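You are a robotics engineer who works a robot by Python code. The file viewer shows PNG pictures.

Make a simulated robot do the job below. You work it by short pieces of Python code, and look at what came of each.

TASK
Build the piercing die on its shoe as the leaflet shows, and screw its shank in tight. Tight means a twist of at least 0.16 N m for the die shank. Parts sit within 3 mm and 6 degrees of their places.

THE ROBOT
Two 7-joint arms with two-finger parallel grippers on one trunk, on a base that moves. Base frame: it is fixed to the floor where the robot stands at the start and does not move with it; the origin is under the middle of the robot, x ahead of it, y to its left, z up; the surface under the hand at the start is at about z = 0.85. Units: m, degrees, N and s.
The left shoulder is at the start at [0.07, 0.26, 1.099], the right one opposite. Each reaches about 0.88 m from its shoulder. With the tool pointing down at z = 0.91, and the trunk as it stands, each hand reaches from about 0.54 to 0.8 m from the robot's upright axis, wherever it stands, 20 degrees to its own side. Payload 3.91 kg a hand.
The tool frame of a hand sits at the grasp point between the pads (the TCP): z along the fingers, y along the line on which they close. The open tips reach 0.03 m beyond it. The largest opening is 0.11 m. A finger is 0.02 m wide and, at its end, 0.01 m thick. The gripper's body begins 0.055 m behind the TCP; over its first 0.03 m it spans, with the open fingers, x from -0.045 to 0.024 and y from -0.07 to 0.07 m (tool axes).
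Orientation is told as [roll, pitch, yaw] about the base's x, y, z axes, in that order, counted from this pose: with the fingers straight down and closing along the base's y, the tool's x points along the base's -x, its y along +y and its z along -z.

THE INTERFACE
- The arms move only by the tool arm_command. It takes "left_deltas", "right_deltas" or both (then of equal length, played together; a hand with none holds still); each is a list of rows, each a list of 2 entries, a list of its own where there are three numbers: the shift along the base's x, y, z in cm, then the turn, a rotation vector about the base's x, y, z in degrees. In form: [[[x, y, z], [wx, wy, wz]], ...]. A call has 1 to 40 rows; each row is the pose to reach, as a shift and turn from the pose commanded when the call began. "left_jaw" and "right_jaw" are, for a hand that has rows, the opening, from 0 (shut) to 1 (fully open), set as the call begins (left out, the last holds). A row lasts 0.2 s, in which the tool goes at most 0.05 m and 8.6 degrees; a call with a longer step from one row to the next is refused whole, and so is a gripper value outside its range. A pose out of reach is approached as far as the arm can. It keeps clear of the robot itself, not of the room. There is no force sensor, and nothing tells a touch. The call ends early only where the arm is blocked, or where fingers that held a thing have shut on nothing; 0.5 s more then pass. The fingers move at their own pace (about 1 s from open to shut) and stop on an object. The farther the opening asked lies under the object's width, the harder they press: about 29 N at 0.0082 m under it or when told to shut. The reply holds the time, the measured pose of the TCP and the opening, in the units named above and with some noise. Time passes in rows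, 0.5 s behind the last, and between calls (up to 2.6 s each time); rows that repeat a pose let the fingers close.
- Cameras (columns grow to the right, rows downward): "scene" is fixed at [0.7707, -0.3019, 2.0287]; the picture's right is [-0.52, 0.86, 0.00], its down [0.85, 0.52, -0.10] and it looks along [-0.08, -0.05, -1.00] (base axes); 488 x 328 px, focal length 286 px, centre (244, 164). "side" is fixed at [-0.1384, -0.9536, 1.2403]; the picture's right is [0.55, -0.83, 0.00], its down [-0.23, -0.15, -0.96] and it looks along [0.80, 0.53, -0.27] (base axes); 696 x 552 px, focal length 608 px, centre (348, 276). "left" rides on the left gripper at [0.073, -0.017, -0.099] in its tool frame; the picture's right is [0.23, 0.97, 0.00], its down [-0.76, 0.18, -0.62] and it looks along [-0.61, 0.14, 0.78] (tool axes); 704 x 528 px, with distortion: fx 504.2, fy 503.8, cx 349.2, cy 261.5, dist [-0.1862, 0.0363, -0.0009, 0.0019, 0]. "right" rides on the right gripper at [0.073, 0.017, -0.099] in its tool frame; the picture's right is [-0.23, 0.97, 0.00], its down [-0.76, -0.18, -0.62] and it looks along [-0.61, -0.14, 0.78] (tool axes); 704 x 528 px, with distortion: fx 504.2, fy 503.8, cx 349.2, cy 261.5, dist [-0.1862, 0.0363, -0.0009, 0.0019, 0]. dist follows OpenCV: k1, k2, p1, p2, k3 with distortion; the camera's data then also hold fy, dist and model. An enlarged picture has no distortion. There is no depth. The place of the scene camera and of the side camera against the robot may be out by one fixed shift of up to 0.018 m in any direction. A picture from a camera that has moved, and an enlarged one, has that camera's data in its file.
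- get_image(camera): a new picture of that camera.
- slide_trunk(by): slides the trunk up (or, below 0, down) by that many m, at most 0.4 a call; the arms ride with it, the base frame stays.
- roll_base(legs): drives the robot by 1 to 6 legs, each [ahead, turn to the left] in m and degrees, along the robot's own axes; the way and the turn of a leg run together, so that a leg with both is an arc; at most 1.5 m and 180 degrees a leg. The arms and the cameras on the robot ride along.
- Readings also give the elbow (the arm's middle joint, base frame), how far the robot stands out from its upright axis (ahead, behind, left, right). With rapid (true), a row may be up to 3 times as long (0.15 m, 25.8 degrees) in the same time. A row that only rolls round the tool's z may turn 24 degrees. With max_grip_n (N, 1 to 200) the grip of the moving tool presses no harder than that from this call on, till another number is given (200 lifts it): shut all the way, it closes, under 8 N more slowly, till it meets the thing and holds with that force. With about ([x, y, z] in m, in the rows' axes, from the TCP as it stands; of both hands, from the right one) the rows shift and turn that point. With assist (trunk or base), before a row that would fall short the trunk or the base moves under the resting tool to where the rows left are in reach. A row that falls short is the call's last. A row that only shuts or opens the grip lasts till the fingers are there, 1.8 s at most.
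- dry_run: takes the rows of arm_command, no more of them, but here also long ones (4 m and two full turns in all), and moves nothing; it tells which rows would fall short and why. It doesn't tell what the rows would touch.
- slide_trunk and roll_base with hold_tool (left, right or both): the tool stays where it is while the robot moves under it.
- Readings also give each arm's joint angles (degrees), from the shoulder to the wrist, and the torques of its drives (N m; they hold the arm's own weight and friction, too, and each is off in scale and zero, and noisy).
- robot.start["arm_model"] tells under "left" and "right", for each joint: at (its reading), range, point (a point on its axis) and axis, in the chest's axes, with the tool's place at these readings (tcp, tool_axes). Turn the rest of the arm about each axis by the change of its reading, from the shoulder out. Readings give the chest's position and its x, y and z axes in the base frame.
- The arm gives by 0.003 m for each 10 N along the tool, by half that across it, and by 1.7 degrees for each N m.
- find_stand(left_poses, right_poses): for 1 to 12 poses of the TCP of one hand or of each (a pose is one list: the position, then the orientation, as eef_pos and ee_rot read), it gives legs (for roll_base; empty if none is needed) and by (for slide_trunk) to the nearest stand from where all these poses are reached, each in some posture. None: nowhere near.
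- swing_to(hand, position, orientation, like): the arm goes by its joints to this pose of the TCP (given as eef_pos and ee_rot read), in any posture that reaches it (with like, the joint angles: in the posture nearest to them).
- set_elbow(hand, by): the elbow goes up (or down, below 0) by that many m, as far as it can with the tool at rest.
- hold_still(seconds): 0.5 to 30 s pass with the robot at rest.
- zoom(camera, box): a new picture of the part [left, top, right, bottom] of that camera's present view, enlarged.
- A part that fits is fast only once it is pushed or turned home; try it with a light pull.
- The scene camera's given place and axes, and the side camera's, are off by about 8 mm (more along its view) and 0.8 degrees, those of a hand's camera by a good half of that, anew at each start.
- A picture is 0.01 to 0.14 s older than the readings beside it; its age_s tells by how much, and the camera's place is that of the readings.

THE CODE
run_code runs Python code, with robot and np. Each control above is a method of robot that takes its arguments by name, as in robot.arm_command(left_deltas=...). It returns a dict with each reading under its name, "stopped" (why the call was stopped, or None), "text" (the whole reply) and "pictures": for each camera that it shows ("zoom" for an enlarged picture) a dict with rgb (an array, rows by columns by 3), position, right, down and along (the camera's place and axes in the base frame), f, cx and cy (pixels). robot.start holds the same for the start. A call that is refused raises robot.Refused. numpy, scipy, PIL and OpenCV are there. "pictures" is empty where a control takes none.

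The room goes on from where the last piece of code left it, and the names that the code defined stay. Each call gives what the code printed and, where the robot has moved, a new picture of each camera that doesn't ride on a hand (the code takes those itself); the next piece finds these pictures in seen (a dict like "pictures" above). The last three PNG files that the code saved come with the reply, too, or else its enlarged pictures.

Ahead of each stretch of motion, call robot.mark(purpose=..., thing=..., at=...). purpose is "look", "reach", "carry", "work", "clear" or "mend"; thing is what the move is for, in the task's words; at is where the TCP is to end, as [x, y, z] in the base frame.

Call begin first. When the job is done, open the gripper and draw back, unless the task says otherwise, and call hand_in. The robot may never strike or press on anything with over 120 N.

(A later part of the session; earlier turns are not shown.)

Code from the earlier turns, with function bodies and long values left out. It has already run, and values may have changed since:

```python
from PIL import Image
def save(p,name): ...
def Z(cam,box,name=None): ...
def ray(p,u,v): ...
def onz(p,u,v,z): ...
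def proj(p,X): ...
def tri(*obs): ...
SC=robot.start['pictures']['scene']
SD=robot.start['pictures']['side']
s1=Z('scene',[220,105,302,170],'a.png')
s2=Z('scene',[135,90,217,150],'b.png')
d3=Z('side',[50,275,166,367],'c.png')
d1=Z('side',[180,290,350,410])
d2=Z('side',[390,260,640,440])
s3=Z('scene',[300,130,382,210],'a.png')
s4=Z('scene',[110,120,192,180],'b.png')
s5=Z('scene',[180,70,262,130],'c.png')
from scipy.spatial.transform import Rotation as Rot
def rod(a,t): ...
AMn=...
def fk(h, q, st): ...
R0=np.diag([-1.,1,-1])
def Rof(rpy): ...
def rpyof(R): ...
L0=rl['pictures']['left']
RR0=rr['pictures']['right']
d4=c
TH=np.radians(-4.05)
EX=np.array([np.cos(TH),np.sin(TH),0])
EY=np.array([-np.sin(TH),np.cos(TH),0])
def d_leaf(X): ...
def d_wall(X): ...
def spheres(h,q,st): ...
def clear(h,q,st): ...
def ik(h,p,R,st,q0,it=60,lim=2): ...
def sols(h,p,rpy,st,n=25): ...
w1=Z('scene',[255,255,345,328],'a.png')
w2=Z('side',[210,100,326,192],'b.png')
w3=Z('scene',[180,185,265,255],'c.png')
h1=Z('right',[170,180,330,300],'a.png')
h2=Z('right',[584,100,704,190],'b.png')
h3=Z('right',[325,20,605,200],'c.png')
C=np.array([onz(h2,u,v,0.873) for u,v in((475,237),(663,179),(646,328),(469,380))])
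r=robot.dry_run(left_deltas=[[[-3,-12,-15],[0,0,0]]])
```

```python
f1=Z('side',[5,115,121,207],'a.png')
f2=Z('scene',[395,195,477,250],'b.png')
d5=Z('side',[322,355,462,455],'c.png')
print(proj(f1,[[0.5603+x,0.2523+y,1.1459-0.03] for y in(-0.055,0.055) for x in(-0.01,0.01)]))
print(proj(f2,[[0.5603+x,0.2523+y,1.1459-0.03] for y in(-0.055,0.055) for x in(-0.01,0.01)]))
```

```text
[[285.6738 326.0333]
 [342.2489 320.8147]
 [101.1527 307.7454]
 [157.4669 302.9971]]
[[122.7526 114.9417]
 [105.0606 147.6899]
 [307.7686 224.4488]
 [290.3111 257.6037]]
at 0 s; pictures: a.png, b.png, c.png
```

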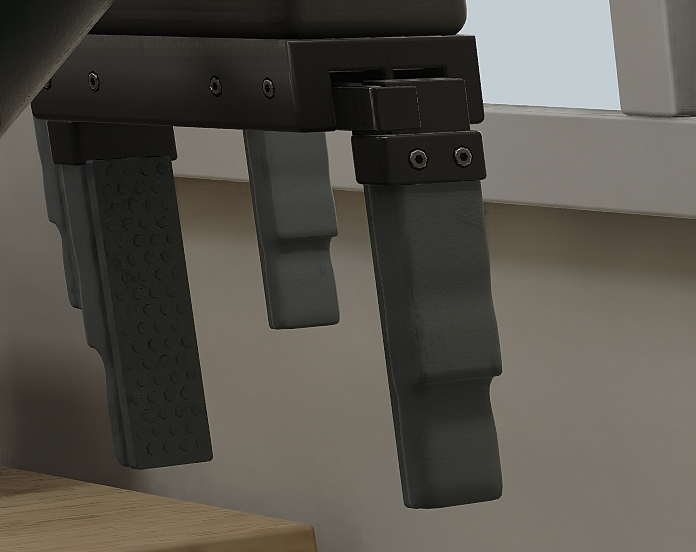

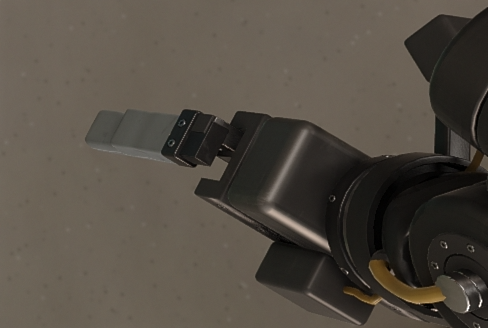

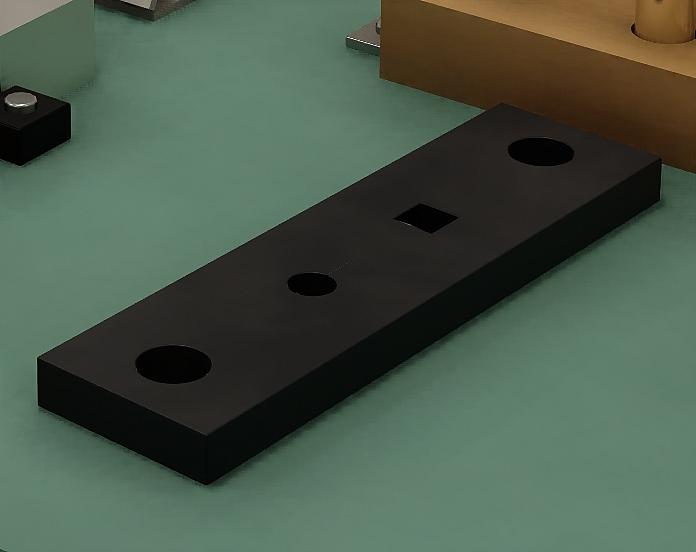

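```python
fl1=Z('left',[40,100,240,250]);fl2=Z('left',[460,180,660,330])
fr1=Z('right',[60,170,260,320]);fr2=Z('right',[490,85,690,235])
def hs(ps,name): Image.fromarray(np.hstack([p['rgb'] if isinstance(p,dict) else p for p in ps])).save(name)
hs([fl1,fl2],'a.png');hs([fr1,fr2],'b.png')
for p,t in((fl1,[0.5603,0.2523,1.1459]),(fl2,[0.5603,0.2523,1.1459]),(fr1,[0.3659,-0.1254,1.1449]),(fr2,[0.3659,-0.1254,1.1449])):
    print(p['position']-t,proj(p,[np.array(t)+[x,y,-0.03] for y in(-0.055,0.055) for x in(-0.01,0.01)]).round().tolist())
print(robot.start['pictures'].keys(), L0['right'],L0['down'],L0['along'])
```

```text
[-0.0718 -0.0175  0.0992] [[458.0, 92.0], [458.0, 290.0], [1612.0, 339.0], [1526.0, 499.0]]
[-0.0718 -0.0175  0.0992] [[-951.0, -192.0], [-951.0, 14.0], [248.0, 65.0], [159.0, 231.0]]
[-0.0741  0.0174  0.0974] [[391.0, 128.0], [482.0, 293.0], [1602.0, -128.0], [1601.0, 76.0]]
[-0.0741  0.0174  0.0974] [[-968.0, 416.0], [-885.0, 569.0], [151.0, 179.0], [150.0, 368.0]]
dict_keys(['scene', 'right', 'left', 'side']) [-0.2272  0.9739  0.0013] [0.7617 0.1769 0.6233] [ 0.6068  0.1425 -0.782 ]
at 0 s; pictures: a.png, b.png
```

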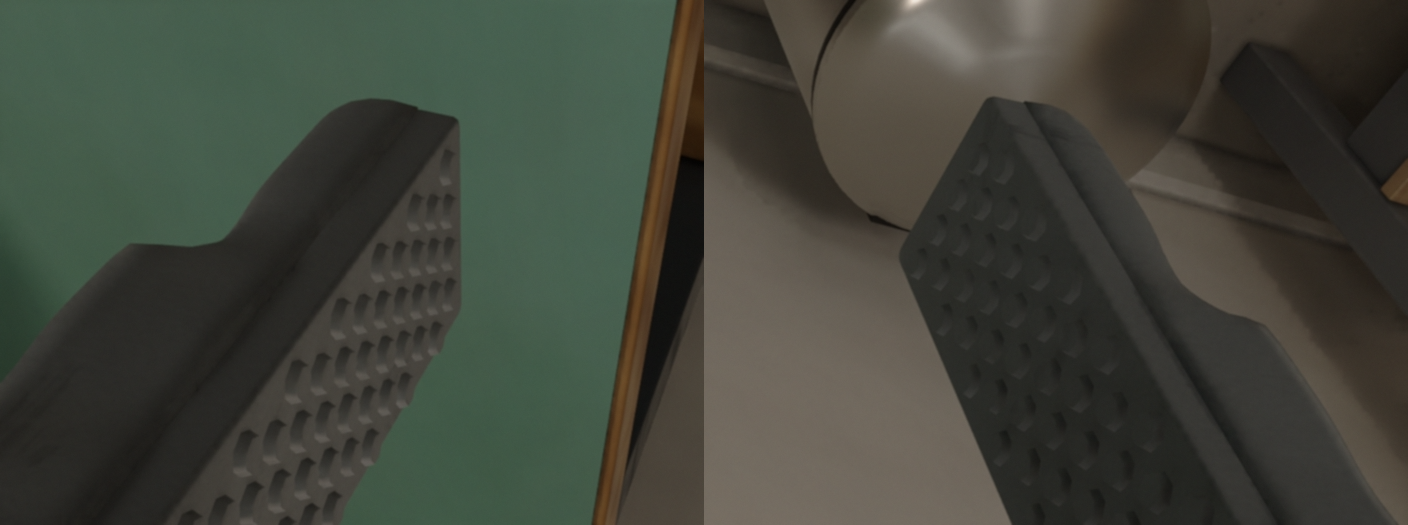

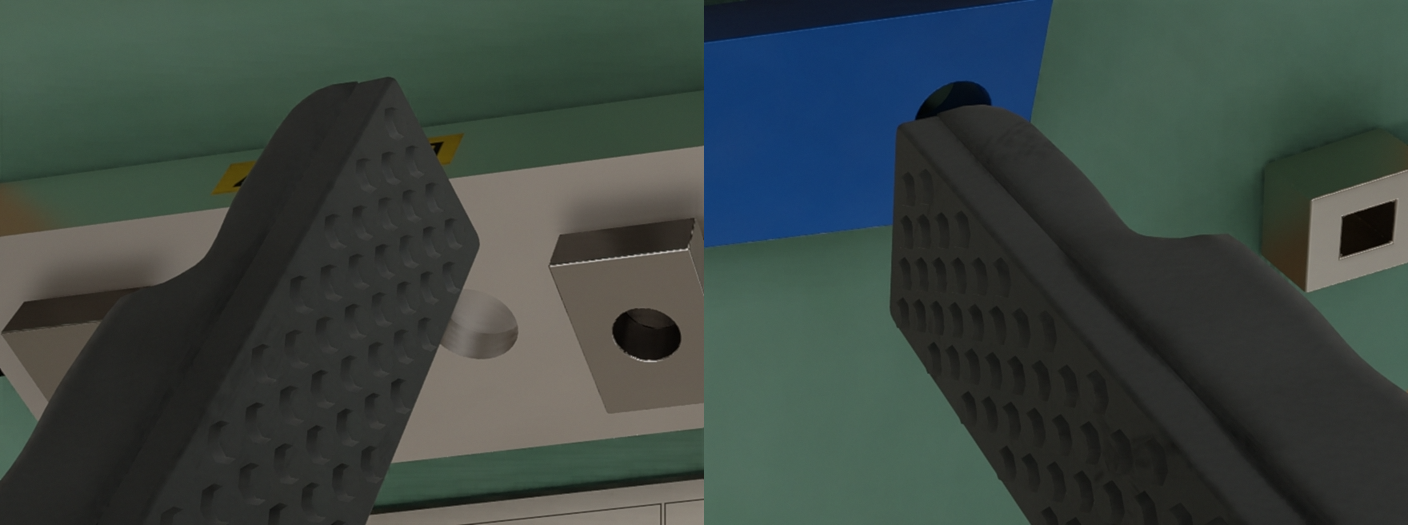

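```python
for h in('left','right'):
    p=robot.start['pictures'][h];print(p['position']-robot.start[h+'_eef_pos'],p['right'],p['down'],p['along'],robot.start[h+'_ee_rot'],robot.start[h+'_eef_pos'])
```

```text
[-0.0718 -0.0175  0.0992] [-0.2272  0.9739  0.0013] [0.7617 0.1769 0.6233] [ 0.6068  0.1425 -0.782 ] [0.0, 0.0, 0.0] [0.5603, 0.2523, 1.1459]
[-0.0741  0.0174  0.0974] [ 0.2282  0.9736 -0.0009] [ 0.7613 -0.1778  0.6236] [ 0.6069 -0.143  -0.7818] [0.0, 0.0, 0.0] [0.3659, -0.1254, 1.1449]
at 0 s; pictures: none, as the robot has not moved
```

```python
def camR(p):
    M=np.array([p['right'],p['down'],p['along']],float).T;U,_,V=np.linalg.svd(M);return U@V
def rv(w):
    n=np.linalg.norm(w);return np.eye(3) if n<1e-12 else rod(np.asarray(w)/n,n)
MT={};MR={}
for h,s in(('left',-1),('right',1)):
    MT[h]=np.array([0.0730,s*0.0171,-0.0986])
    MR[h]=R0.T@camR(dict(right=[s*0.2280,0.9737,0],down=[0.7615,-s*0.178,0.6235],along=[0.6069,-s*0.1422,-0.7819]))
def camname(p):
    if np.allclose(p['position'],SC['position']):return 'scene'
    if np.allclose(p['position'],SD['position']):return 'side'
    return p['cam']
for p in(RR0,h1,h2,h3,fr1,fr2):p['cam']='right'
for p in(L0,fl1,fl2):p['cam']='left'
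def Z(cam,box,name=None):
    p=robot.zoom(camera=cam,box=[int(round(b)) for b in box])['pictures']['zoom'];p['cam']=cam
    if name: save(p,name)
    return p
def G(cam,name=None):
    p=robot.get_image(camera=cam)['pictures'][cam];p['cam']=cam
    if name: save(p,name)
    return p
def vid(p): return 'v_%.4f_%.4f_%.4f'%tuple(p['position'])
PAR={};PRI={}
def par(k,v,s):
    v=np.atleast_1d(np.array(v,float));PAR.setdefault(k,v.copy());PRI[k]=(v,np.ones(len(v))*s)
for c in('scene','side'):par('c_'+c,np.zeros(6),np.array([.01,.01,.015,.012,.012,.012]))
for c in('left','right'):par('c_'+c,np.zeros(6),np.array([.003,.003,.004,.006,.006,.006]))
def pose(p,P=None):
    P=P or PAR;c=camname(p)
    if '_R' not in p:p['_R']=camR(p);p['_v']=vid(p)
    R=p['_R'];t=np.array(p['position'],float)
    if p['_v'] in P:
        n=P[p['_v']];t=t+n[:3];R=rv(n[3:])@R
    tool=None
    if c in MT: Rt=R@MR[c].T;tool=(t-Rt@MT[c],Rt)
    e=P['c_'+c];return t+R@e[:3],R@rv(e[3:]),tool
def C(p):
    t,R,_=pose(p);q=dict(p);q.update(position=t,right=R[:,0],down=R[:,1],along=R[:,2]);return q
def CT(p):
    # camera in tool frame
    t,R,(tt,Rt)=pose(p);R=Rt.T@R;q=dict(p);q.update(position=Rt.T@(t-tt),right=R[:,0],down=R[:,1],along=R[:,2]);return q
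PT={};OBS=[]
def lm(k,x,zk=None):
    if zk: par('p_'+k,x[:2],0.1);PT[k]=lambda P:np.r_[P['p_'+k],P[zk]]
    else: par('p_'+k,x,0.1);PT[k]=lambda P:P['p_'+k]
def ob(p,sig=1.0,**kw):
    if camname(p) in MT: par(vid(p),np.zeros(6),np.array([.0005]*3+[.001]*3))
    for k,(u,v) in kw.items():OBS.append((p,k,u,v,sig))
def body(name,k,loc):
    def f(P):
        b=P[name];l=loc(P);c,s=np.cos(b[2]),np.sin(b[2]);return np.array([b[0]+c*l[0]-s*l[1],b[1]+s*l[0]+c*l[1],P['zt'][0]+l[2]])
    PT[k]=f
par('zt',0.85,0.003)
par('shoe',[0.54,-0.346,TH],0.1);par('shd',[0.05,0.12,0.028],0.01);par('hp',0.08,0.01);par('hb',0.044,0.01);par('bolt',[0.13,0.017],0.01);par('pk',0.025,0.01);par('bsd',[0.025,0.018],0.01);par('sqp',0.015,0.01)
SG=dict(fr=(-1,-1),fl=(-1,1),br=(1,-1),bl=(1,1))
def box(name,pre,dk):
    for k,(a,b) in SG.items():
        body(name,pre+k,lambda P,a=a,b=b:(a*P[dk][0],b*P[dk][1],P[dk][2]))
        body(name,pre+k+'0',lambda P,a=a,b=b:(a*P[dk][0],b*P[dk][1],0))
box('shoe','sh_','shd')
for k,s in(('L',1),('R',-1)):
    body('shoe','hole'+k,lambda P,s=s:(0,s*P['hp'][0],P['hb'][0]));body('shoe','bolt'+k,lambda P,s=s:(0,s*P['bolt'][0],P['bolt'][1]))
    body('shoe','pk'+k,lambda P,s=s:(0,s*P['pk'][0],P['shd'][2]))
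    for kk,(a,b) in SG.items(): body('shoe','b'+k+kk,lambda P,s=s,a=a,b=b:(a*P['bsd'][0],s*P['hp'][0]+b*P['bsd'][1],P['hb'][0]))
for kk,(a,b) in SG.items(): body('shoe','pk_'+kk,lambda P,a=a,b=b:(a*P['sqp'][0],-P['pk'][0]+b*P['sqp'][0],P['shd'][2]))
for n,x,hh in(('blue',[0.46,-0.06,0.06],0.022),('gold',[0.83,-0.74,-0.05],0.01),('blk',[0.51,-0.62,1.45],0.014)):
    par(n,x,0.2);par(n+'d',[0.025,0.1,hh],0.01);box(n,n+'_',n+'d')
    for k,s in(('L',1),('R',-1),('C',0)):
        body(n,n+k,lambda P,s=s,n=n:(0,s*P['hp'][0],P[n+'d'][2]));body(n,n+'p'+k,lambda P,s=s,n=n:(0,s*P['pk'][0],P[n+'d'][2]))
par('sq',[0.523,0.134,0.13],0.2);par('sqd',[0.0145,0.0145,0.023],0.01);box('sq','sq_','sqd');body('sq','sqC',lambda P:(0,0,P['sqd'][2]))
par('zpil',0.994,0.02);par('zpun',0.93,0.02);par('zrack',0.88,0.02)
lm('pil1',[0.66,-0.575],'zpil');lm('pil2',[0.66,-0.63],'zpil');lm('rpunch',[0.655,-0.686],'zpun');lm('spunch',[0.65,-0.74],'zpun');lm('shank',[0.648,-0.797,0.924])
lm('rack_fl',[0.64,-0.54],'zrack');lm('rack_fr',[0.62,-0.825],'zrack');lm('sp1',[0.887,-0.43,0.889]);lm('frame',[1.01,0.024,1.1]);lm('framew',[1.047,0.02,1.1])
lm('TL',[0.8165,-0.048,1.112]);lm('TR',[0.7875,-0.47,1.115])
par('fing',[0.01,0.0555,0.03],np.array([0.0003,0.001,0.001]))
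for k,(a,b) in SG.items(): PT['T_'+k]=lambda P,a=a,b=b:np.array([-a*P['fing'][0],b*P['fing'][1],P['fing'][2]])
for k,(a,b) in SG.items():
    PT['wr_'+k]=lambda P,a=a,b=b:np.array([0.3654+a*P['fing'][0],-0.1255+b*P['fing'][1],1.1445-P['fing'][2]])
PT['wr_o']=lambda P:np.array([0.3654,-0.1255-P['fing'][1]-0.009,1.1445-P['fing'][2]])
PT['wl_o']=lambda P:np.array([0.5608,0.2522-P['fing'][1]-0.009,1.1463-P['fing'][2]])
ob(s1,sh_fr=(158,37.5),sh_fl=(402.5,208),sh_br=(86.5,137),sh_bl=(331,307),holeR=(162.5,110.5),holeL=(328.5,226),boltR=(110,82.5),boltL=(376.5,268.5))
ob(d1,sh_fr=(478,353),sh_fl=(39,202),sh_br=(659,268),holeR=(489.5,243.5),holeL=(198,152),boltR=(598,355.5),sh_fr0=(481,430),pkL=(293.5,216.5),bRfr=(476,280),bRfl=(399,256),bRbr=(578,236),bLfr=(178,183),bLfl=(114,162),bLbr=(282,145),pk_fl=(329,248.5),pk_bl=(384,226))
ob(h1,sh_fl=(464,118),sh_bl=(567,484),holeL=(327,377.5),boltL=(579,264),sh_fl0=(479,40),bLfr=(196,287),bLfl=(384,264),bLbl=(450,462),bLbr=(274,484))
ob(RR0,sh_fr=(38,240))
ob(h3,blue_fr=(22,255),blue_br=(44,409),blue_fl=(659,172),blueR=(91,328),blueC=(331.5,297.5),blue_fr0=(22,228),blue_fl0=(626,147))
ob(d3,blue_fr=(428,390),blue_br=(608,334),blue_fl=(61,236),blue_bl=(231,189),blueR=(479,344),blueC=(324,282),blueL=(182.5,224.5),blue_fr0=(438,478),blue_fl0=(72,314),sq_fr=(134,139),sq_fl=(72,128),sq_bl=(144,104),sq_br=(206,114),sq_fr0=(141,207))
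ob(s3,blueR=(146,69),blueC=(212.5,116),blueL=(280,163.5),sqC=(351.5,274))
ob(h2,sq_fr=(475,237),sq_fl=(663,179),sq_bl=(646,328),sq_br=(469,380),sq_fr0=(402,182))
ob(s2,pil1=(338,207),pil2=(272,159.5),rpunch=(229,138.5),spunch=(166,93),shank=(106.5,53),rack_fl=(419,239),rack_fr=(113,22))
ob(d2,pil1=(99.5,68),pil2=(192,87),rpunch=(284,227),spunch=(388,252),shank=(500.5,290),rack_fl=(24,269),rack_fr=(538,413),goldR=(615.5,292),goldL=(344,228.5),goldpR=(516.5,268.5),gold_fr=(641,318),gold_br=(667,286),gold_fr0=(638,337))
ob(s4,goldR=(111.5,105.5),goldL=(283.5,229),goldpR=(170.5,148),gold_fr=(113,61),gold_br=(68,120))
ob(s5,blkL=(252.5,86),blkR=(117.5,245),blkpL=(206,140.5))
ob(d5,blkL=(173.5,364),blkR=(541,151.5),blkpL=(312,284),blk_fl=(206,436),blk_bl=(37,358),blk_fr=(661,158),blk_fl0=(206,485),blk_bl0=(39,405))
ob(w3,sp1=(135,72));ob(d4,sp1=(477,204));ob(w1,2,frame=(211,261),framew=(180,307));ob(w2,2,frame=(363,381),framew=(428,374),TL=(165,395))
ob(SC,TL=(304,247),TR=(194,169));ob(SD,TR=(406,181))
ob(fr1,2,T_fr=(392,73),T_br=(482,243));ob(fr2,2,T_fl=(193,121),T_bl=(186,317));ob(fl1,2,T_fr=(459,116),T_br=(462,311));ob(fl2,2,T_fl=(286,94),T_bl=(194,258))
class Spy(dict):
    def __getitem__(s,k): s.used.add(k);return dict.__getitem__(s,k)
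EXTRA=[]
def solve(show=3.0):
    from scipy.sparse import lil_matrix
    from scipy.optimize._numdiff import approx_derivative,group_columns
    ks=list(PRI);ix={};n=0
    for k in ks: ix[k]=slice(n,n+len(PRI[k][0]));n+=len(PRI[k][0])
    x=np.concatenate([PAR[k] for k in ks]);x0=np.concatenate([PRI[k][0] for k in ks]);sg=np.concatenate([PRI[k][1] for k in ks])
    def one(o,P,cache):
        p,k,u,v,s=o
        if id(p) not in cache:cache[id(p)]=pose(p,P)
        t,R,tool=cache[id(p)];X=PT[k](P)
        if k.startswith('T_'):X=tool[0]+tool[1]@X
        if p.get('dist') is not None:
            q=dict(p);q.update(position=t,right=R[:,0],down=R[:,1],along=R[:,2]);return (proj(q,X)[0]-[u,v])/s
        c=(X-t)@R;return np.array([p['cx']+p['f']*c[0]/c[2]-u,p['cy']+p['f']*c[1]/c[2]-v])/s
    def res(x):
        P={k:x[ix[k]] for k in ks};cache={}
        return np.concatenate([one(o,P,cache) for o in OBS]+[np.atleast_1d(f(P)) for f in EXTRA])
    m=len(res(x));S=lil_matrix((m,n),dtype=int);i=0
    for f in [lambda P,o=o:one(o,P,{}) for o in OBS]+EXTRA:
        P=Spy(PAR);P.used=set();l=len(np.atleast_1d(f(P)))
        for k in P.used:S[i:i+l,ix[k]]=1
        i+=l
    S=S.tocsr();g=group_columns(S)
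    for it in range(12):
        r=res(x);J=approx_derivative(res,x,method='2-point',abs_step=1e-7,sparsity=(S,g)).toarray()
        w=1/np.sqrt(np.maximum(1,np.abs(r)/2)) if it>1 else np.ones(m)
        Jw=J*w[:,None];H=Jw.T@Jw+np.diag(1/sg**2);dx=-np.linalg.solve(H,Jw.T@(r*w)+(x-x0)/sg**2);x=x+dx
        if np.abs(dx).max()<3e-6 and it>2:break
    global SDV
    sd=np.sqrt(np.diag(np.linalg.inv(H)));SDV={k:sd[ix[k]] for k in ks}
    for k in ks:PAR[k]=x[ix[k]].copy()
    r=res(x);print('rms',np.sqrt(np.mean(r**2)).round(2))
    for i,o in enumerate(OBS):
        if np.abs(r[2*i:2*i+2]).max()>show:print('  big',i,camname(o[0]),o[1],(r[2*i:2*i+2]*o[4]).round(1))
def rep(*ks):
    for k in ks or PAR: print(k,(PAR[k]*1000).round(1),'+-',(SDV[k]*1000).round(1))
solve();rep()
```

```text
rms 0.64
c_scene [-1.  -4.5 10.2 -1.9  9.4  3.7] +- [3.3 5.  6.1 4.1 1.9 2.2]
c_side [ 9.5 -1.3  1.1 -0.8 -4.   0.3] +- [3.4 2.  5.6 1.2 2.1 0.9]
c_left [-2.  -1.4  1.5 -0.2 -3.3  0.5] +- [0.9 1.  1.7 5.5 5.3 1.9]
c_right [-3.5  3.   1.7 -2.1 10.3 -3.3] +- [0.4 0.7 1.7 3.  2.6 1.5]
zt [850.] +- [2.4]
shoe [ 545.3 -346.3  -76.5] +- [1.9 1.7 2.3]
shd [ 49.8 119.7  29.5] +- [0.3 0.8 0.3]
hp [79.9] +- [0.5]
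hb [44.2] +- [0.3]
bolt [131.8  14.2] +- [0.9 0.3]
pk [25.] +- [0.3]
bsd [27.2 19.6] +- [0.2 0.2]
sqp [14.8] +- [0.3]
blue [461.5 -55.2 -90.1] +- [1.5 0.9 2.2]
blued [27.5 99.7 25.4] +- [0.2 0.6 0.2]
gold [ 831.7 -736.4  -75.2] +- [3.7 4.2 4.4]
goldd [ 27.3 100.4  11.6] +- [0.5 0.8 0.5]
blk [ 510.2 -610.2 1429.1] +- [1.9 3.2 2.9]
blkd [27.5 99.9 13.3] +- [0.2 0.7 0.2]
sq [526.2 136.  144. ] +- [1.9 2.  4.8]
sqd [14.6 14.5 23.8] +- [0.1 0.1 0.3]
zpil [993.8] +- [1.8]
zpun [929.4] +- [2.1]
zrack [879.2] +- [2.3]
p_pil1 [ 659.1 -574.2] +- [2.7 3.1]
p_pil2 [ 654.4 -629.3] +- [2.7 3.4]
p_rpunch [ 650.4 -684.4] +- [2.7 3.8]
p_spunch [ 645.5 -739.5] +- [2.7 4.1]
p_shank [ 642.  -794.3  923.8] +- [2.8 4.4 2.1]
p_rack_fl [ 636.9 -542. ] +- [2.5 2.9]
p_rack_fr [ 614.9 -822.2] +- [2.7 4.6]
p_sp1 [ 881.3 -429.3  889.8] +- [3.9 2.5 2.3]
p_frame [1005.1   21.1 1101. ] +- [4.7 2.1 1.9]
p_framew [1042.    17.8 1101.1] +- [4.9 2.2 1.9]
p_TL [ 814.7  -52.2 1115. ] +- [4.1 2.6 1.8]
p_TR [ 782.9 -470.4 1114.5] +- [4.4 3.3 2.3]
fing [ 9.9 56.1 29.9] +- [0.1 0.7 0.9]
v_0.2918_-0.1080_1.2423 [-0.   0.   0.   0.4 -0.1 -0. ] +- [0.5 0.5 0.5 1.  1.  1. ]
v_0.4885_0.2348_1.2451 [-0.  0. -0. -0. -0. -0.] +- [0.5 0.5 0.5 1.  1.  1. ]
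at 0 s; pictures: none, as the robot has not moved
```

```python
par('hp',0.08,0.0001);solve()
RD=onz(C(w1),177,76.5,0.874);SP2=onz(C(w3),327,270,0.89);print(RD,SP2,PAR['sq'])
for k,(u,v) in dict(fl=(388,180),fr=(183,40),br=(95,155),bl=(305,306)).items(): print(k,onz(C(SC),u,v,0.85))
print('shelf edge',[onz(C(RR0),200,23,z) for z in(0.2,0.3,0.4)],[onz(C(SD),88,549,z) for z in(0.2,0.3,0.4)])
CMD={'left':[np.array([0.5608,0.2522,1.1463]),R0.copy()],'right':[np.array([0.3654,-0.1257,1.1445]),R0.copy()]}
LAST=robot.start;LOG=[]
def dense(h,wps,rad=0.04,start=None):
    p0,Rs=start or CMD[h];N=[np.r_[p0,rpyof(Rs)]]
    for w in wps:
        w=np.array(w,float)
        if len(w)==3:w=np.r_[w,N[-1][3:]]
        elif len(w)==4:w=np.r_[w[:3],0,0,w[3]]
        N.append(w)
    N=np.array(N);N[0,5]+=360*np.round((YAW[h]-N[0,5])/360)
    W=np.r_[1,1,1,[0.0052]*3]
    L=lambda d:max(np.linalg.norm(d[:3]),np.linalg.norm((d*W)[3:]))
    pts=[N[0]]
    for i in range(1,len(N)-1):
        a,b=N[i-1]-N[i],N[i+1]-N[i];r=rad[i-1] if hasattr(rad,'__len__') else rad
        A=N[i]+a*min(0.5,r/max(L(a),1e-9));B=N[i]+b*min(0.5,r/max(L(b),1e-9))
        pts+=[(1-t)**2*A+2*t*(1-t)*N[i]+t*t*B for t in np.linspace(0,1,9)]
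    pts=np.array(pts+[N[-1]]);s=np.r_[0,np.cumsum([L(d)+1e-9 for d in np.diff(pts,axis=0)])]
    return pts,s
YAW={'left':0.,'right':0.}
def profile(S,v,a):
    # distances per row with soft start and stop
    n=1
    while True:
        i=np.arange(n);st=np.minimum(v,a*(np.minimum(i,n-1-i)+0.7))
        if st.sum()>=S:return np.cumsum(st)/st.sum()
        n+=1
def plan(v=0.04,a=0.012,rad=0.04,**hw):
    D={h:dense(h,w,rad) for h,w in hw.items()};u=profile(max(s[-1] for _,s in D.values()),v,a)
    return {h:np.stack([np.interp(u*s[-1],s,p[:,j]) for j in range(6)],1) for h,(p,s) in D.items()}
def rows(h,T):
    p0,Rs=CMD[h];return [[((t[:3]-p0)*100).round(4).tolist(),np.degrees(Rot.from_matrix(Rof(t[3:])@Rs.T).as_rotvec()).round(4).tolist()] for t in T]
def status(r,hs_=('left','right')):
    if r.get('stopped'):print('STOPPED',r['stopped'],r['text'][:400])
    for h in hs_:print(h,'t',r['clock'],r[h+'_eef_pos'],r[h+'_ee_rot'],'err mm',((np.array(r[h+'_eef_pos'])-CMD[h][0])*1000).round(1),'gap',r[h+'_finger_gap'],'\n   q',r[h+'_joint angles'],'tq',r[h+'_joint torques'],'chest',r['chest position'])
def run(T,quiet=False,**kw):
    global LAST
    r=robot.arm_command(**{h+'_deltas':rows(h,t) for h,t in T.items()},**kw)
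    for h,t in T.items():CMD[h]=[t[-1][:3].copy(),Rof(t[-1][3:])];YAW[h]=t[-1][5]
    LAST=r;LOG.append({k:v for k,v in r.items() if k!='pictures'})
    if not quiet or r.get('stopped'):status(r,T)
    if r.get('stopped'):raise RuntimeError('stopped')
    return r
def dry(T): print(len(list(T.values())[0]),'rows:',robot.dry_run(**{h+'_deltas':rows(h,t) for h,t in T.items()})['text'])
def stand(r=None):
    r=r or LAST;c=r['chest position'];ax=r['chest axes'][0];return [c[0],c[1],np.degrees(np.arctan2(ax[1],ax[0])),c[2]]
def sim(h,T,q=None,st=None,every=3):
    q=np.array(LAST[h+'_joint angles']) if q is None else q;st=st or stand()
    for i,t in enumerate(T):
        q,ok=ik(h,t[:3],Rof(t[3:]),st,q,lim=0.3)
        if i%every==0 or i==len(T)-1 or not ok:print(i,t.round(3),ok,q.round(),np.round(clear(h,q,st),3))
    return q
T=plan(right=[[0.48,0.08,1.04,6],[0.522,0.133,0.96,8]],left=[[0.60,0.40,1.12,10]])
dry(T);sim('right',T['right']);sim('left',T['left'])
T=plan(right=[[0.48,0.08,1.04,6],[0.522,0.133,0.96,8],[0.526,0.136,0.894,8]],left=[[0.60,0.40,1.12,10]]);dry(T)
```

```text
rms 0.64
[0.9472 0.0005 0.874 ] [ 0.9383 -0.2083  0.89  ] [0.5264 0.1362 0.144 ]
fl [0.4175 0.1866 0.85  ]
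fr [ 0.3423 -0.8523  0.85  ]
br [ 0.9482 -0.8978  0.85  ]
bl [1.0229 0.1393 0.85  ]
shelf edge [array([ 0.4445, -0.4479,  0.2   ]), array([ 0.4301, -0.4157,  0.3   ]), array([ 0.4157, -0.3835,  0.4   ])] [array([0.5487, 0.252 , 0.2   ]), array([0.4833, 0.1355, 0.3   ]), array([0.4179, 0.019 , 0.4   ])]
12 rows: left hand would fall short: row 10, 11, 12 (row 10: joint 3, 5 at its end (1 is at the shoulder); short by 0.015 m and 1.0 degrees; another posture of the arm reaches the last pose; with assist the robot looks for a place from which the rows are in reach)
right hand would fall short: row 9, 10, 11, 12 (row 9: the arm would meet the robot's body; short by 0.033 m and 1.0 degrees; no clear posture reaches the last pose from here; it does with the base 0.1 m ahead and 0.0 to the left; it does with the tool turned by [15.0, 2.0, 0.0] degrees about the base axes; with assist the robot looks for a place from which the rows are in reach)
0 [ 0.369 -0.119  1.141  0.     0.     0.195] True [ 139.   20.  -90.  116.  -83.   49. -171.] [0.372 0.597]
3 [ 0.41  -0.045  1.104  0.     0.     2.347] True [ 139.    8. -101.  106.  -71.   45. -172.] [0.321 0.561]
6 [0.463 0.05  1.055 0.    0.    5.13 ] True [ 139.  -10. -119.   89.  -50.   49. -171.] [0.258 0.513]
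9 [0.511 0.118 0.982 0.    0.    7.452] False [ 131.  -23. -130.   73.  -40.   51. -172.] [0.211 0.471]
10 [0.519 0.129 0.966 0.    0.    7.84 ] False [ 129.  -23. -130.   72.  -40.   48. -172.] [0.204 0.466]
11 [0.522 0.133 0.96  0.    0.    8.   ] False [ 128.  -23. -130.   72.  -39.   47. -172.] [0.2   0.465]
0 [0.562 0.256 1.146 0.    0.    0.232] True [ 141.   15. -134.   73.  -84.   53.  132.] [0.334 0.431]
3 [0.572 0.293 1.139 0.    0.    2.792] True [ 140.   16. -138.   70.  -84.   53.  129.] [0.355 0.424]
6 [0.585 0.342 1.13  0.    0.    6.104] True [ 138.   18. -144.   64.  -84.   55.  123.] [0.387 0.412]
8 [0.593 0.375 1.124 0.    0.    8.311] False [ 137.   19. -147.   61.  -84.   54.  121.] [0.411 0.406]
9 [0.597 0.388 1.122 0.    0.    9.205] False [ 136.   20. -147.   60.  -84.   53.  120.] [0.42  0.404]
10 [0.599 0.397 1.121 0.    0.    9.768] False [ 136.   21. -147.   60.  -84.   53.  120.] [0.427 0.403]
11 [ 0.6   0.4   1.12  0.    0.   10.  ] False [ 136.   21. -147.   59.  -84.   52.  120.] [0.429 0.403]
14 rows: left hand would fall short: row 11, 12, 13, 14 (row 11: joint 3, 5 at its end (1 is at the shoulder); short by 0.008 m and 1.0 degrees; another posture of the arm reaches the last pose; with assist the robot looks for a place from which the rows are in reach)
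right hand would fall short: row 9, 10, 11, 12, 13, 14 (row 9: the arm would meet the robot's body; short by 0.022 m and 0.0 degrees; no clear posture reaches the last pose from here; it does with the base 0.1 m ahead and 0.0 to the left; it does with the tool turned by [15.0, 2.0, 0.0] degrees about the base axes; with assist the robot looks for a place from which the rows are in reach)
at 0 s; pictures: scene, side
```

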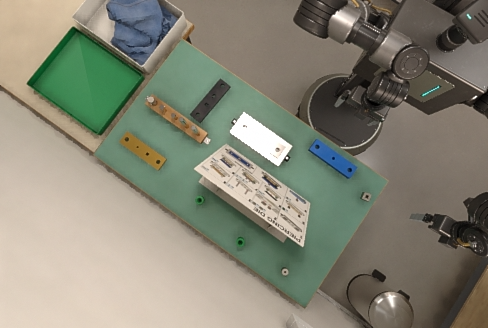

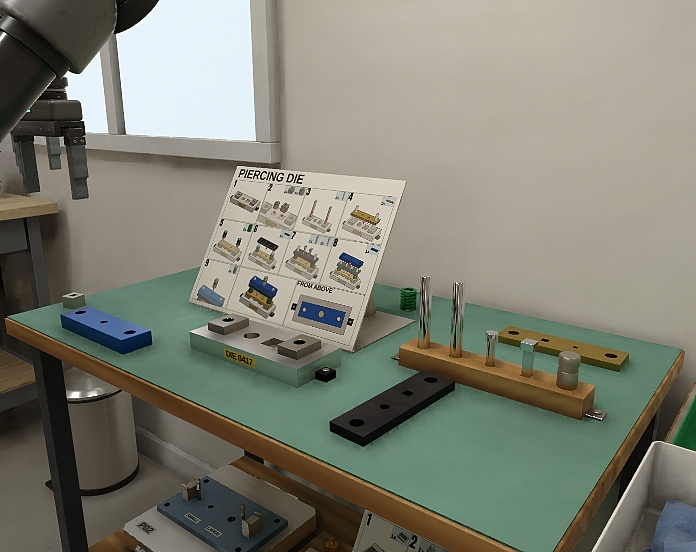

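```python
LF=dict(BR=np.array([0.632,-0.462,0.85]),BL=np.array([0.664,-0.038,0.85]),TR=np.array([0.783,-0.473,1.115]))
def d_wall(X):
    d=(np.array([1.04,0.02,0])-X)@EX
    Y=np.array([1.003,0.019,1.10])-X
    return np.minimum(d,np.linalg.norm(np.maximum(0,np.stack([Y@EX,Y@EY,Y[:,2]],1)),axis=1))
T=plan(left=[[0.522,0.14,1.0,8],[0.526,0.136,0.894,8]]);dry(T);q1=sim('left',T['left'])
def simp(h,wps,q,st,every=3):
    p,R,_,_=fk(h,q,st);old=CMD[h],YAW[h];CMD[h]=[p,R];YAW[h]=rpyof(R)[2]
    T=plan(**{h:wps})[h];CMD[h],YAW[h]=old
    return sim(h,T,q,st,every)
st=[0.125,-0.12,-55,1.29]
print('to shoe');q=simp('left',[[0.543,-0.371,1.0,-4],[0.543,-0.371,0.912,-4]],q1,st)
print('to rd');q=simp('left',[[0.55,-0.3,1.02,-4],[0.62,0.06,1.04,0],[0.9,0.05,1.0,0,-12,0],[0.94,0,0.895,0,-12,0]],q,st)
print('back');q=simp('left',[[0.9,0.05,1.0,0,-12,0],[0.62,0.06,1.04,0,-12,0],[0.545,-0.3,1.02,0,-12,-4],[0.54,-0.321,0.912,0,-12,-4]],q,st)
print('sp2');q=simp('left',[[0.6,-0.28,1.19,-4],[0.9,-0.22,1.2,-4],[0.93,-0.21,1.1,-4],[0.938,-0.208,0.9,-4]],q,st,2)
```

```text
112.   20. -102.   93.  -84.   22.  172.] [0.201 0.414]
8 [0.525 0.137 0.92  0.    0.    8.   ] False [ 108.   20. -101.   93.  -84.   18.  172.] [0.189 0.412]
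9 [0.526 0.136 0.902 0.    0.    8.   ] False [ 105.   20. -100.   93.  -84.   15.  172.] [0.181 0.411]
10 [0.526 0.136 0.894 0.    0.    8.   ] False [ 104.   20. -100.   93.  -84.   14.  172.] [0.177 0.411]
to shoe
0 [  0.562  -0.472   1.091  -0.926   1.108 -44.429] False [ 104.   21. -100.   93.  -84.   15.  172.] [0.131 0.275]
1 [  0.56   -0.464   1.083  -0.845   1.011 -40.871] False [ 103.   24. -100.   91.  -84.   15.  172.] [0.114 0.265]
2 [  0.557  -0.449   1.07   -0.715   0.856 -35.219] False [ 100.   23. -100.   90.  -84.   14.  172.] [0.108 0.266]
3 [  0.554  -0.432   1.055  -0.555   0.665 -28.242] False [ 98.  25. -99.  87. -84.  14. 172.] [0.086 0.258]
4 [  0.551  -0.414   1.039  -0.395   0.473 -21.265] False [ 94.  27. -98.  85. -84.  13. 172.] [0.063 0.25 ]
5 [  0.548  -0.397   1.023  -0.236   0.282 -14.288] False [ 90.  29. -96.  84. -84.  12. 172.] [0.04  0.242]
6 [ 0.545 -0.379  1.003 -0.076  0.091 -7.324] False [ 83.  33. -90.  83. -84.   7. 172.] [0.013 0.233]
7 [ 0.543 -0.371  0.968 -0.002  0.003 -4.094] False [ 68.  37. -76.  87. -84.  -6. 172.] [-0.006  0.235]
8 [ 0.543 -0.371  0.938  0.     0.    -4.   ] False [ 59.  37. -67.  88. -84. -15. 172.] [-0.01   0.248]
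9 [ 0.543 -0.371  0.92   0.     0.    -4.   ] False [ 53.  36. -63.  89. -84. -20. 172.] [-0.01   0.258]
10 [ 0.543 -0.371  0.912  0.     0.    -4.   ] False [ 52.  35. -61.  89. -84. -23. 172.] [-0.01   0.263]
to rd
0 [  0.604  -0.391   0.854  -9.488   6.561 -15.542] False [ 52.  36. -61.  90. -84. -22. 172.] [-0.01   0.261]
1 [  0.599  -0.382   0.871  -8.519   5.891 -14.364] False [ 52.  38. -61.  92. -84. -21. 172.] [-0.011  0.256]
2 [  0.59   -0.367   0.898  -6.981   4.827 -12.492] False [ 53.  41. -61.  95. -84. -18. 172.] [-0.011  0.245]
3 [  0.579  -0.349   0.931  -5.081   3.514 -10.181] False [ 55.  45. -62.  99. -84. -14. 172.] [-0.01   0.227]
4 [ 0.568 -0.331  0.964 -3.182  2.2   -7.87 ] False [ 59.  49. -65. 102. -84.  -9. 172.] [-0.009  0.21 ]
5 [ 0.558 -0.311  0.997 -1.315  0.91  -5.585] False [ 65.  53. -69. 105. -84.  -3. 172.] [-0.006  0.194]
6 [ 0.555 -0.28   1.019 -0.128  0.089 -3.915] False [ 66.  61. -69. 112. -84.   1. 172.] [-0.001  0.18 ]
7 [ 0.561 -0.241  1.023  0.     0.    -3.344] False [ 55.  70. -57. 121. -84.   0. 172.] [0.006 0.19 ]
8 [ 0.569 -0.202  1.025  0.     0.    -2.913] False [ 33.  77. -35. 128. -84.  -0. 172.] [0.018 0.213]
9 [ 0.577 -0.163  1.028  0.     0.    -2.483] False [-48. 147. -36. 144.  21. -15. 172.] [0.078 0.25 ]
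10 [ 0.584 -0.125  1.03   0.     0.    -2.053] False [-45. 147. -41. 144.  19. -12. 172.] [0.081 0.251]
11 [ 0.592 -0.086  1.032  0.     0.    -1.623] False [-42. 147. -46. 144.  17.  -9. 172.] [0.086 0.253]
12 [ 0.599 -0.047  1.034  0.     0.    -1.192] False [-39. 147. -50. 144.  15.  -7. 172.] [0.091 0.256]
13 [ 0.607 -0.009  1.036  0.     0.    -0.762] False [-36. 147. -54. 144.  13.  -6. 172.] [0.092 0.26 ]
14 [ 0.615  0.03   1.038  0.    -0.027 -0.333] False [-20. 138. -61. 144.   0.  -7. 166.] [0.101 0.268]
15 [ 0.642  0.057  1.037  0.    -0.948 -0.028] True [-17. 138. -67. 144.   1.  -9. 162.] [0.106 0.277]
18 [ 0.759  0.055  1.02   0.    -5.947  0.   ] True [-22. 135. -58. 125.  -0.   0. 167.] [0.032 0.206]
21 [  0.876   0.05    1.002   0.    -10.931   0.   ] True [-30. 129. -48. 103.  -3.   9. 169.] [0.044 0.099]
24 [  0.931   0.012   0.919   0.    -12.      0.   ] True [-54. 121. -24.  86.  -6.  10. 171.] [0.04  0.057]
26 [  0.94    0.      0.895   0.    -12.      0.   ] True [-62. 121. -16.  81.  -7.  11. 172.] [0.024 0.051]
back
0 [  0.937   0.003   0.902  -0.    -12.      0.   ] True [-59. 120. -18.  83.  -8.  10. 171.] [0.028 0.052]
3 [  0.907   0.039   0.978  -0.    -12.      0.   ] True [-34. 124. -39.  96.  -8.  10. 167.] [0.043 0.074]
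6 [  0.802   0.053   1.014   0.    -12.      0.   ] True [-20. 131. -55. 120.  -5.  -3. 166.] [0.031 0.17 ]
9 [  0.688   0.058   1.03    0.    -12.      0.   ] True [-12. 134. -66. 141.  -1. -20. 161.] [0.071 0.279]
10 [  0.649   0.058   1.036   0.    -12.     -0.009] False [-10. 134. -71. 144.   0. -19. 158.] [0.089 0.286]
11 [  0.618   0.038   1.038   0.    -12.     -0.241] False [-22. 137. -67. 144.  11. -18. 158.] [0.078 0.261]
12 [  0.608   0.001   1.037   0.    -12.     -0.653] False [-28. 139. -54. 144.   4. -17. 169.] [0.063 0.249]
13 [  0.6    -0.037   1.035   0.    -12.     -1.073] False [-39. 147. -45. 144.   8. -18. 172.] [0.062 0.258]
14 [  0.592  -0.074   1.033   0.    -12.     -1.493] False [-44. 147. -46. 144.  19. -20. 172.] [0.058 0.251]
15 [  0.584  -0.112   1.03    0.    -12.     -1.914] False [-48. 147. -40. 144.  20. -23. 172.] [0.051 0.249]
16 [  0.576  -0.15    1.028   0.    -12.     -2.334] False [-51. 147. -34. 144.  22. -27. 172.] [0.048 0.248]
17 [  0.568  -0.188   1.026   0.    -12.     -2.754] False [-55. 147. -28. 144.  23. -32. 172.] [0.048 0.243]
18 [  0.56   -0.226   1.024   0.    -12.     -3.174] False [-59. 147. -21. 144.  23. -37. 172.] [0.05  0.237]
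19 [  0.553  -0.263   1.022   0.    -12.     -3.593] False [-63. 147. -14. 144.  24. -43. 172.] [0.055 0.232]
20 [  0.546  -0.297   1.006   0.    -12.     -3.932] False [-66. 147.  -5. 144.  23. -53. 172.] [0.058 0.23 ]
21 [  0.543  -0.31    0.97    0.    -12.     -4.   ] False [-66. 147.   2. 144.  23. -62. 172.] [0.06  0.231]
22 [  0.541  -0.316   0.939   0.    -12.     -4.   ] False [-66. 147.   6. 144.  23. -67. 172.] [0.063 0.232]
23 [  0.54   -0.319   0.92    0.    -12.     -4.   ] False [-66. 147.   9. 144.  22. -72. 172.] [0.061 0.233]
24 [  0.54   -0.321   0.912   0.    -12.     -4.   ] False [-66. 147.  10. 144.  21. -73. 172.] [0.064 0.233]
sp2
0 [  0.616  -0.334   1.033 -40.509 -29.702   2.367] False [-65. 147.   8. 144.  22. -71. 172.] [0.063 0.234]
1 [  0.615  -0.33    1.045 -37.477 -27.478   1.89 ] False [-62. 147.   4. 144.  25. -66. 172.] [0.06  0.237]
2 [  0.613  -0.324   1.064 -32.662 -23.948   1.133] False [-57. 147.  -3. 144.  28. -58. 172.] [0.058 0.242]
3 [  0.611  -0.316   1.087 -26.716 -19.589   0.199] False [-50. 147. -11. 144.  29. -46. 172.] [0.057 0.253]
4 [  0.608  -0.308   1.11  -20.771 -15.229  -0.735] False [-43. 147. -19. 144.  28. -34. 172.] [0.062 0.259]
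5 [  0.606  -0.3     1.133 -14.826 -10.87   -1.67 ] False [-35. 147. -25. 144.  23. -23. 172.] [0.07  0.267]
6 [ 0.604 -0.292  1.156 -8.881 -6.511 -2.604] False [-26. 147. -29. 144.  16. -12. 172.] [0.083 0.282]
7 [ 0.605 -0.283  1.179 -2.936 -2.152 -3.539] False [-16. 147. -30. 144.   5.  -1. 172.] [0.1   0.305]
8 [ 0.638 -0.272  1.191 -0.015 -0.011 -3.998] False [-41. 133.  48. 100. -84.  38. 172.] [0.091 0.209]
9 [ 0.676 -0.265  1.193  0.     0.    -4.   ] False [-40. 130.  48.  99. -84.  35. 172.] [0.079 0.197]
10 [ 0.714 -0.257  1.194  0.     0.    -4.   ] False [-40. 128.  48.  98. -84.  32. 172.] [0.07  0.184]
11 [ 0.751 -0.25   1.195  0.     0.    -4.   ] False [-49. 122.  64.  96. -84.  23. 172.] [0.063 0.177]
12 [ 0.789 -0.242  1.196  0.     0.    -4.   ] False [-51. 123.  64.  94. -84.  20. 172.] [0.053 0.168]
14 [ 0.865 -0.227  1.199  0.     0.    -4.   ] True [-44. 131.  38.  77. -84.  30. 157.] [0.077 0.102]
16 [ 0.915 -0.215  1.15   0.     0.    -4.   ] True [-52. 131.  35.  65. -78.  32. 149.] [0.101 0.053]
18 [ 0.931 -0.21   1.075  0.     0.    -4.   ] True [-61. 129.  36.  64. -69.  29. 151.] [0.056 0.038]
20 [ 0.934 -0.209  0.998  0.     0.    -4.   ] True [-66. 133.  19.  67. -45.  34. 165.] [0.026 0.034]
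21 [ 0.936 -0.209  0.959  0.     0.    -4.   ] False [-66. 134.  11.  72. -32.  32. 172.] [0.025 0.044]
22 [ 0.937 -0.208  0.928  0.     0.    -4.   ] False [-66. 132.  11.  75. -30.  27. 172.] [0.024 0.055]
23 [ 0.938 -0.208  0.908  0.     0.    -4.   ] False [-66. 131.  10.  77. -28.  25. 172.] [0.024 0.062]
24 [ 0.938 -0.208  0.9    0.     0.    -4.   ] False [-66. 130.  10.  78. -28.  24. 172.] [0.024 0.064]
at 0 s; pictures: scene, side
```

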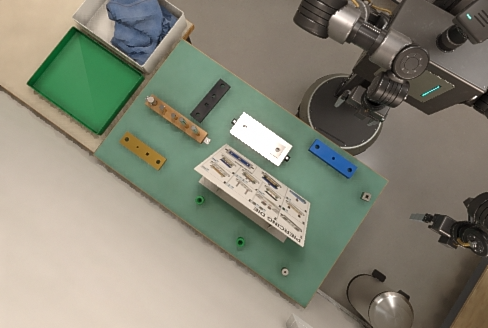

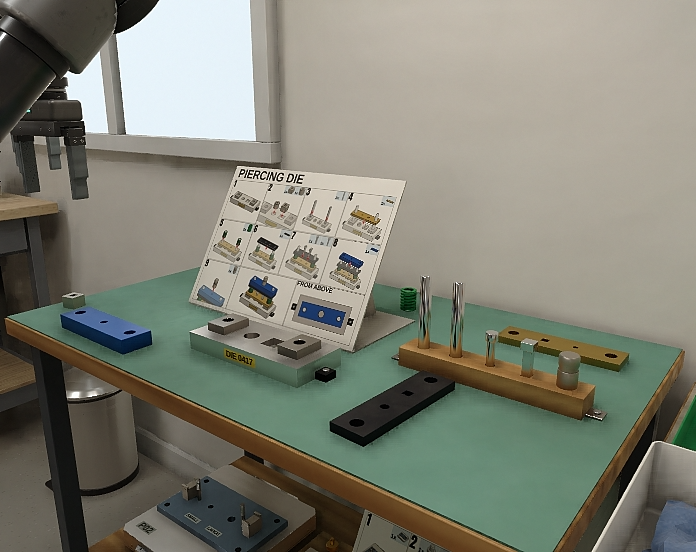

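```python
def sim(h,T,q=None,st=None,every=100):
    q=np.array(LAST[h+'_joint angles']) if q is None else q;st=st or stand();Q=[];Cl=[];bad=[]
    for i,t in enumerate(T):
        q,ok=ik(h,t[:3],Rof(t[3:]),st,q,lim=0.3);Q.append(q);Cl.append(clear(h,q,st))
        if not ok:bad.append(i)
        if (i+1)%every==0:print('   ',i,t.round(3),q.round(),np.round(Cl[-1],3))
    Q=np.array(Q);rg=AMn[h]['rng'];mg=np.minimum(Q-rg[:,0],rg[:,1]-Q).min(0)
    print('  end',q.round().astype(int),'margins',mg.round().astype(int),'clear',np.min(Cl,0).round(3),'elbow',fk(h,q,st)[2][3].round(2),'bad',bad)
    return q
def simp(h,wps,q,st,every=100,y0=None):
    p,R,_,_=fk(h,q,st);old=CMD[h],YAW[h];CMD[h]=[p,R];YAW[h]=wps[0][-1] if y0 is None else y0
    T=plan(**{h:wps})[h];CMD[h],YAW[h]=old
    return sim(h,T,q,st,every)
T=plan(left=[[0.53,0.15,1.0,-82],[0.526,0.136,0.894,-82]]);dry(T);q1=sim('left',T['left'])
q0=np.array(LAST['left_joint angles'])
for z in(1.25,1.32):
  q1=simp('left',[[0.53,0.15,1.0,-82],[0.526,0.136,0.894,-82],[0.526,0.136,1.03,-82]],q0,[0,0,0,z])
  for st in([0.125,-0.12,-50,z],[0.125,-0.15,-60,z]):
    print(st,'shoe, rd, back, sp2');q=simp('left',[[0.543,-0.371,1.0,-94],[0.543,-0.371,0.912,-94]],q1,st)
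    q=simp('left',[[0.55,-0.3,1.02,-94],[0.66,0.08,1.04,-90],[0.9,0.06,1.0,-90],[0.945,0,0.895,-90]],q,st)
    q=simp('left',[[0.9,0.06,1.0,-90],[0.66,0.08,1.04,-90],[0.545,-0.3,1.02,-94],[0.54,-0.321,0.912,-94]],q,st)
    q=simp('left',[[0.6,-0.28,1.19,-94],[0.9,-0.22,1.2,-70],[0.93,-0.21,1.1,-60],[0.938,-0.208,0.9,-60]],q,st)
```

```text
16 rows: every row is in reach
  end [ 120   12 -129  102  -53   23   95] margins [30 35 14 42  1 62 40] clear [0.179 0.392] elbow [0.4  0.32 1.27] bad []
  end [ 118   12 -129  102  -53   21   95] margins [30 33 14 42  1 63 39] clear [0.192 0.392] elbow [0.41 0.32 1.41] bad []
[0.125, -0.12, -50, 1.25] shoe, rd, back, sp2
  end [ 104   16 -129  112  -53    0  137] margins [52 35 18 28 28 95 33] clear [0.057 0.279] elbow [ 0.67 -0.23  1.32] bad []
  end [-66 123   3  68 -27  32  71] margins [ 0 24  0  0  0 83 29] clear [0.046 0.008] elbow [0.74 0.04 1.31] bad [7, 8, 9, 10, 11, 12, 13, 14, 15, 16, 17]
  end [-66 147  42 129 -44  -4 131] margins [ 0  0 86  0 21 83 28] clear [0.048 0.008] elbow [ 0.71 -0.12  1.36] bad [11, 12, 13, 14, 15, 16, 17, 20, 21, 22, 23, 24]
  end [-66 147  -3  75 -10  32 132] margins [ 0  0 99 13  9 67 37] clear [0.031 0.008] elbow [ 0.72 -0.1   1.35] bad [20, 21, 22, 23]
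[0.125, -0.15, -60, 1.25] shoe, rd, back, sp2
  end [ 106   31 -134  128  -53   -9  144] margins [51 36 13 12 28 95 25] clear [0.057 0.241] elbow [ 0.7  -0.28  1.32] bad []
  end [ 119   87 -146   62  -66   13   37] margins [ 0 53  0  0  0 76 22] clear [0.043 0.008] elbow [0.73 0.07 1.24] bad [4, 5, 6, 7, 8, 9, 10, 11, 12, 13, 14, 15, 16, 17, 18, 19, 20, 21]
  end [-66 147  31 137 -41 -14 142] margins [  0   0   2   0   0 101  23] clear [0.041 0.008] elbow [ 0.71 -0.25  1.36] bad [12, 13, 14, 15, 16, 17, 18, 19, 20, 22, 23, 24]
  end [-66 125   8  71 -32  30 112] margins [  0   1 116   1  13  72  29] clear [0.044 0.004] elbow [ 0.76 -0.11  1.31] bad []
  end [ 110   11 -131  100  -50   14   94] margins [30 31 11 44  1 63 38] clear [0.192 0.392] elbow [0.43 0.31 1.43] bad []
[0.125, -0.12, -50, 1.32] shoe, rd, back, sp2
  end [  95   15 -132  106  -49   -5  133] margins [ 60  34  15  32  31 102  36] clear [0.057 0.279] elbow [ 0.67 -0.24  1.33] bad []
  end [  90   62 -144   56  -42   27   57] margins [ 0 38  0  0  1 86 32] clear [0.043 0.008] elbow [0.74 0.05 1.3 ] bad [8, 9, 10, 11, 12, 13, 14, 15, 16, 17, 18]
  end [  98   17 -138  115  -44  -11  136] margins [33 40  0  0  0 89 30] clear [0.057 0.008] elbow [ 0.68 -0.23  1.35] bad [12, 13, 14, 15, 16]
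  end [  86   37 -141   42  -45   34  101] margins [30 40  0 15 12 78 34] clear [0.036 0.004] elbow [ 0.73 -0.11  1.27] bad []
[0.125, -0.15, -60, 1.32] shoe, rd, back, sp2
  end [  96   29 -137  120  -48  -16  139] margins [60 35 10 17 31 99 29] clear [0.057 0.241] elbow [ 0.7  -0.29  1.33] bad []
  end [  63   83 -103   56  -54   18   40] margins [32 18  0  0  0 97 26] clear [0.041 0.008] elbow [0.74 0.05 1.28] bad [5, 6, 7, 8, 9, 10, 11]
  end [-66 147  18 133 -26 -16 131] margins [ 0  0 45  0  9 98 26] clear [0.048 0.008] elbow [ 0.71 -0.24  1.43] bad [12, 13, 14, 15, 16, 17, 18, 19, 21, 22, 23, 24]
  end [-66 122   6  74 -31  30 112] margins [  0   0 129   2  37  74  37] clear [0.044 0.008] elbow [ 0.76 -0.09  1.38] bad [20, 21, 22, 23]
at 0 s; pictures: scene, side
```

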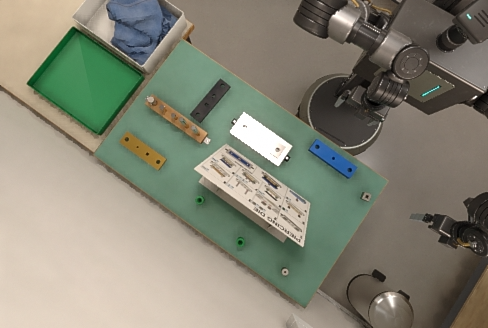

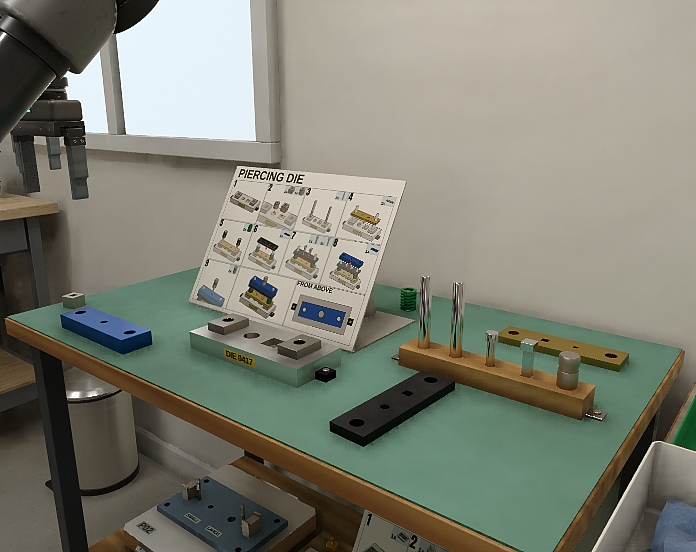

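```python
def zat(cam,X,w=120,name=None,ref=None):
    g=ref or ({'scene':SC,'side':SD}.get(cam) or G(cam));H,W=g['rgb'].shape[:2]
    u,v=proj(C(g),X)[0];hh=w*H/W
    u=np.clip(u,w/2,W-w/2);v=np.clip(v,hh/2,H-hh/2)
    return Z(cam,[u-w/2,v-hh/2,u+w/2,v+hh/2],name)
robot.mark(purpose='reach',thing='square die button',at=[0.526,0.136,0.894])
r=run(plan(left=[[0.53,0.145,1.02,-81.7],[0.526,0.136,0.94,-81.7]]),left_jaw=0.5)
g=G('left','a.png');print(g['position'],pose(g)[2][0],rpyof(pose(g)[2][1]))
l1=zat('left',[0.526,0.136,0.865],140,'b.png',g)
e1=zat('side',[0.526,0.136,0.9],116,'c.png')
for k in SG:print(k,proj(C(l1),PT['sq_'+k](PAR)),proj(C(l1),PT['sq_'+k+'0'](PAR)))
```

```text
left t 3.6 [0.5254, 0.1359, 0.9395] [0.0, -0.2, -81.5] err mm [-0.6 -0.1 -0.5] gap 0.0545 
   q [125.5, 12.5, -127.7, 101.4, -54.9, 28.4, 94.7] tq [20.91, 1.58, 3.69, -2.1, -0.18, -0.18, -0.09] chest [-0.0002, -0.0003, 1.0988]
[0.498  0.2066 1.0391] [0.5254 0.1365 0.9407] [ -0.1164  -0.2101 -81.626 ]
fr [[124.8883 447.2089]] [[143.3654 311.1605]]
fl [[201.5771  75.8386]] [[214.0582 -35.6885]]
br [[496.4936 525.3262]] [[480.888  384.8878]]
bl [[610.459  171.1319]] [[582.0528  52.56  ]]
at 4 s; pictures: scene, side, a.png, b.png, c.png
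```

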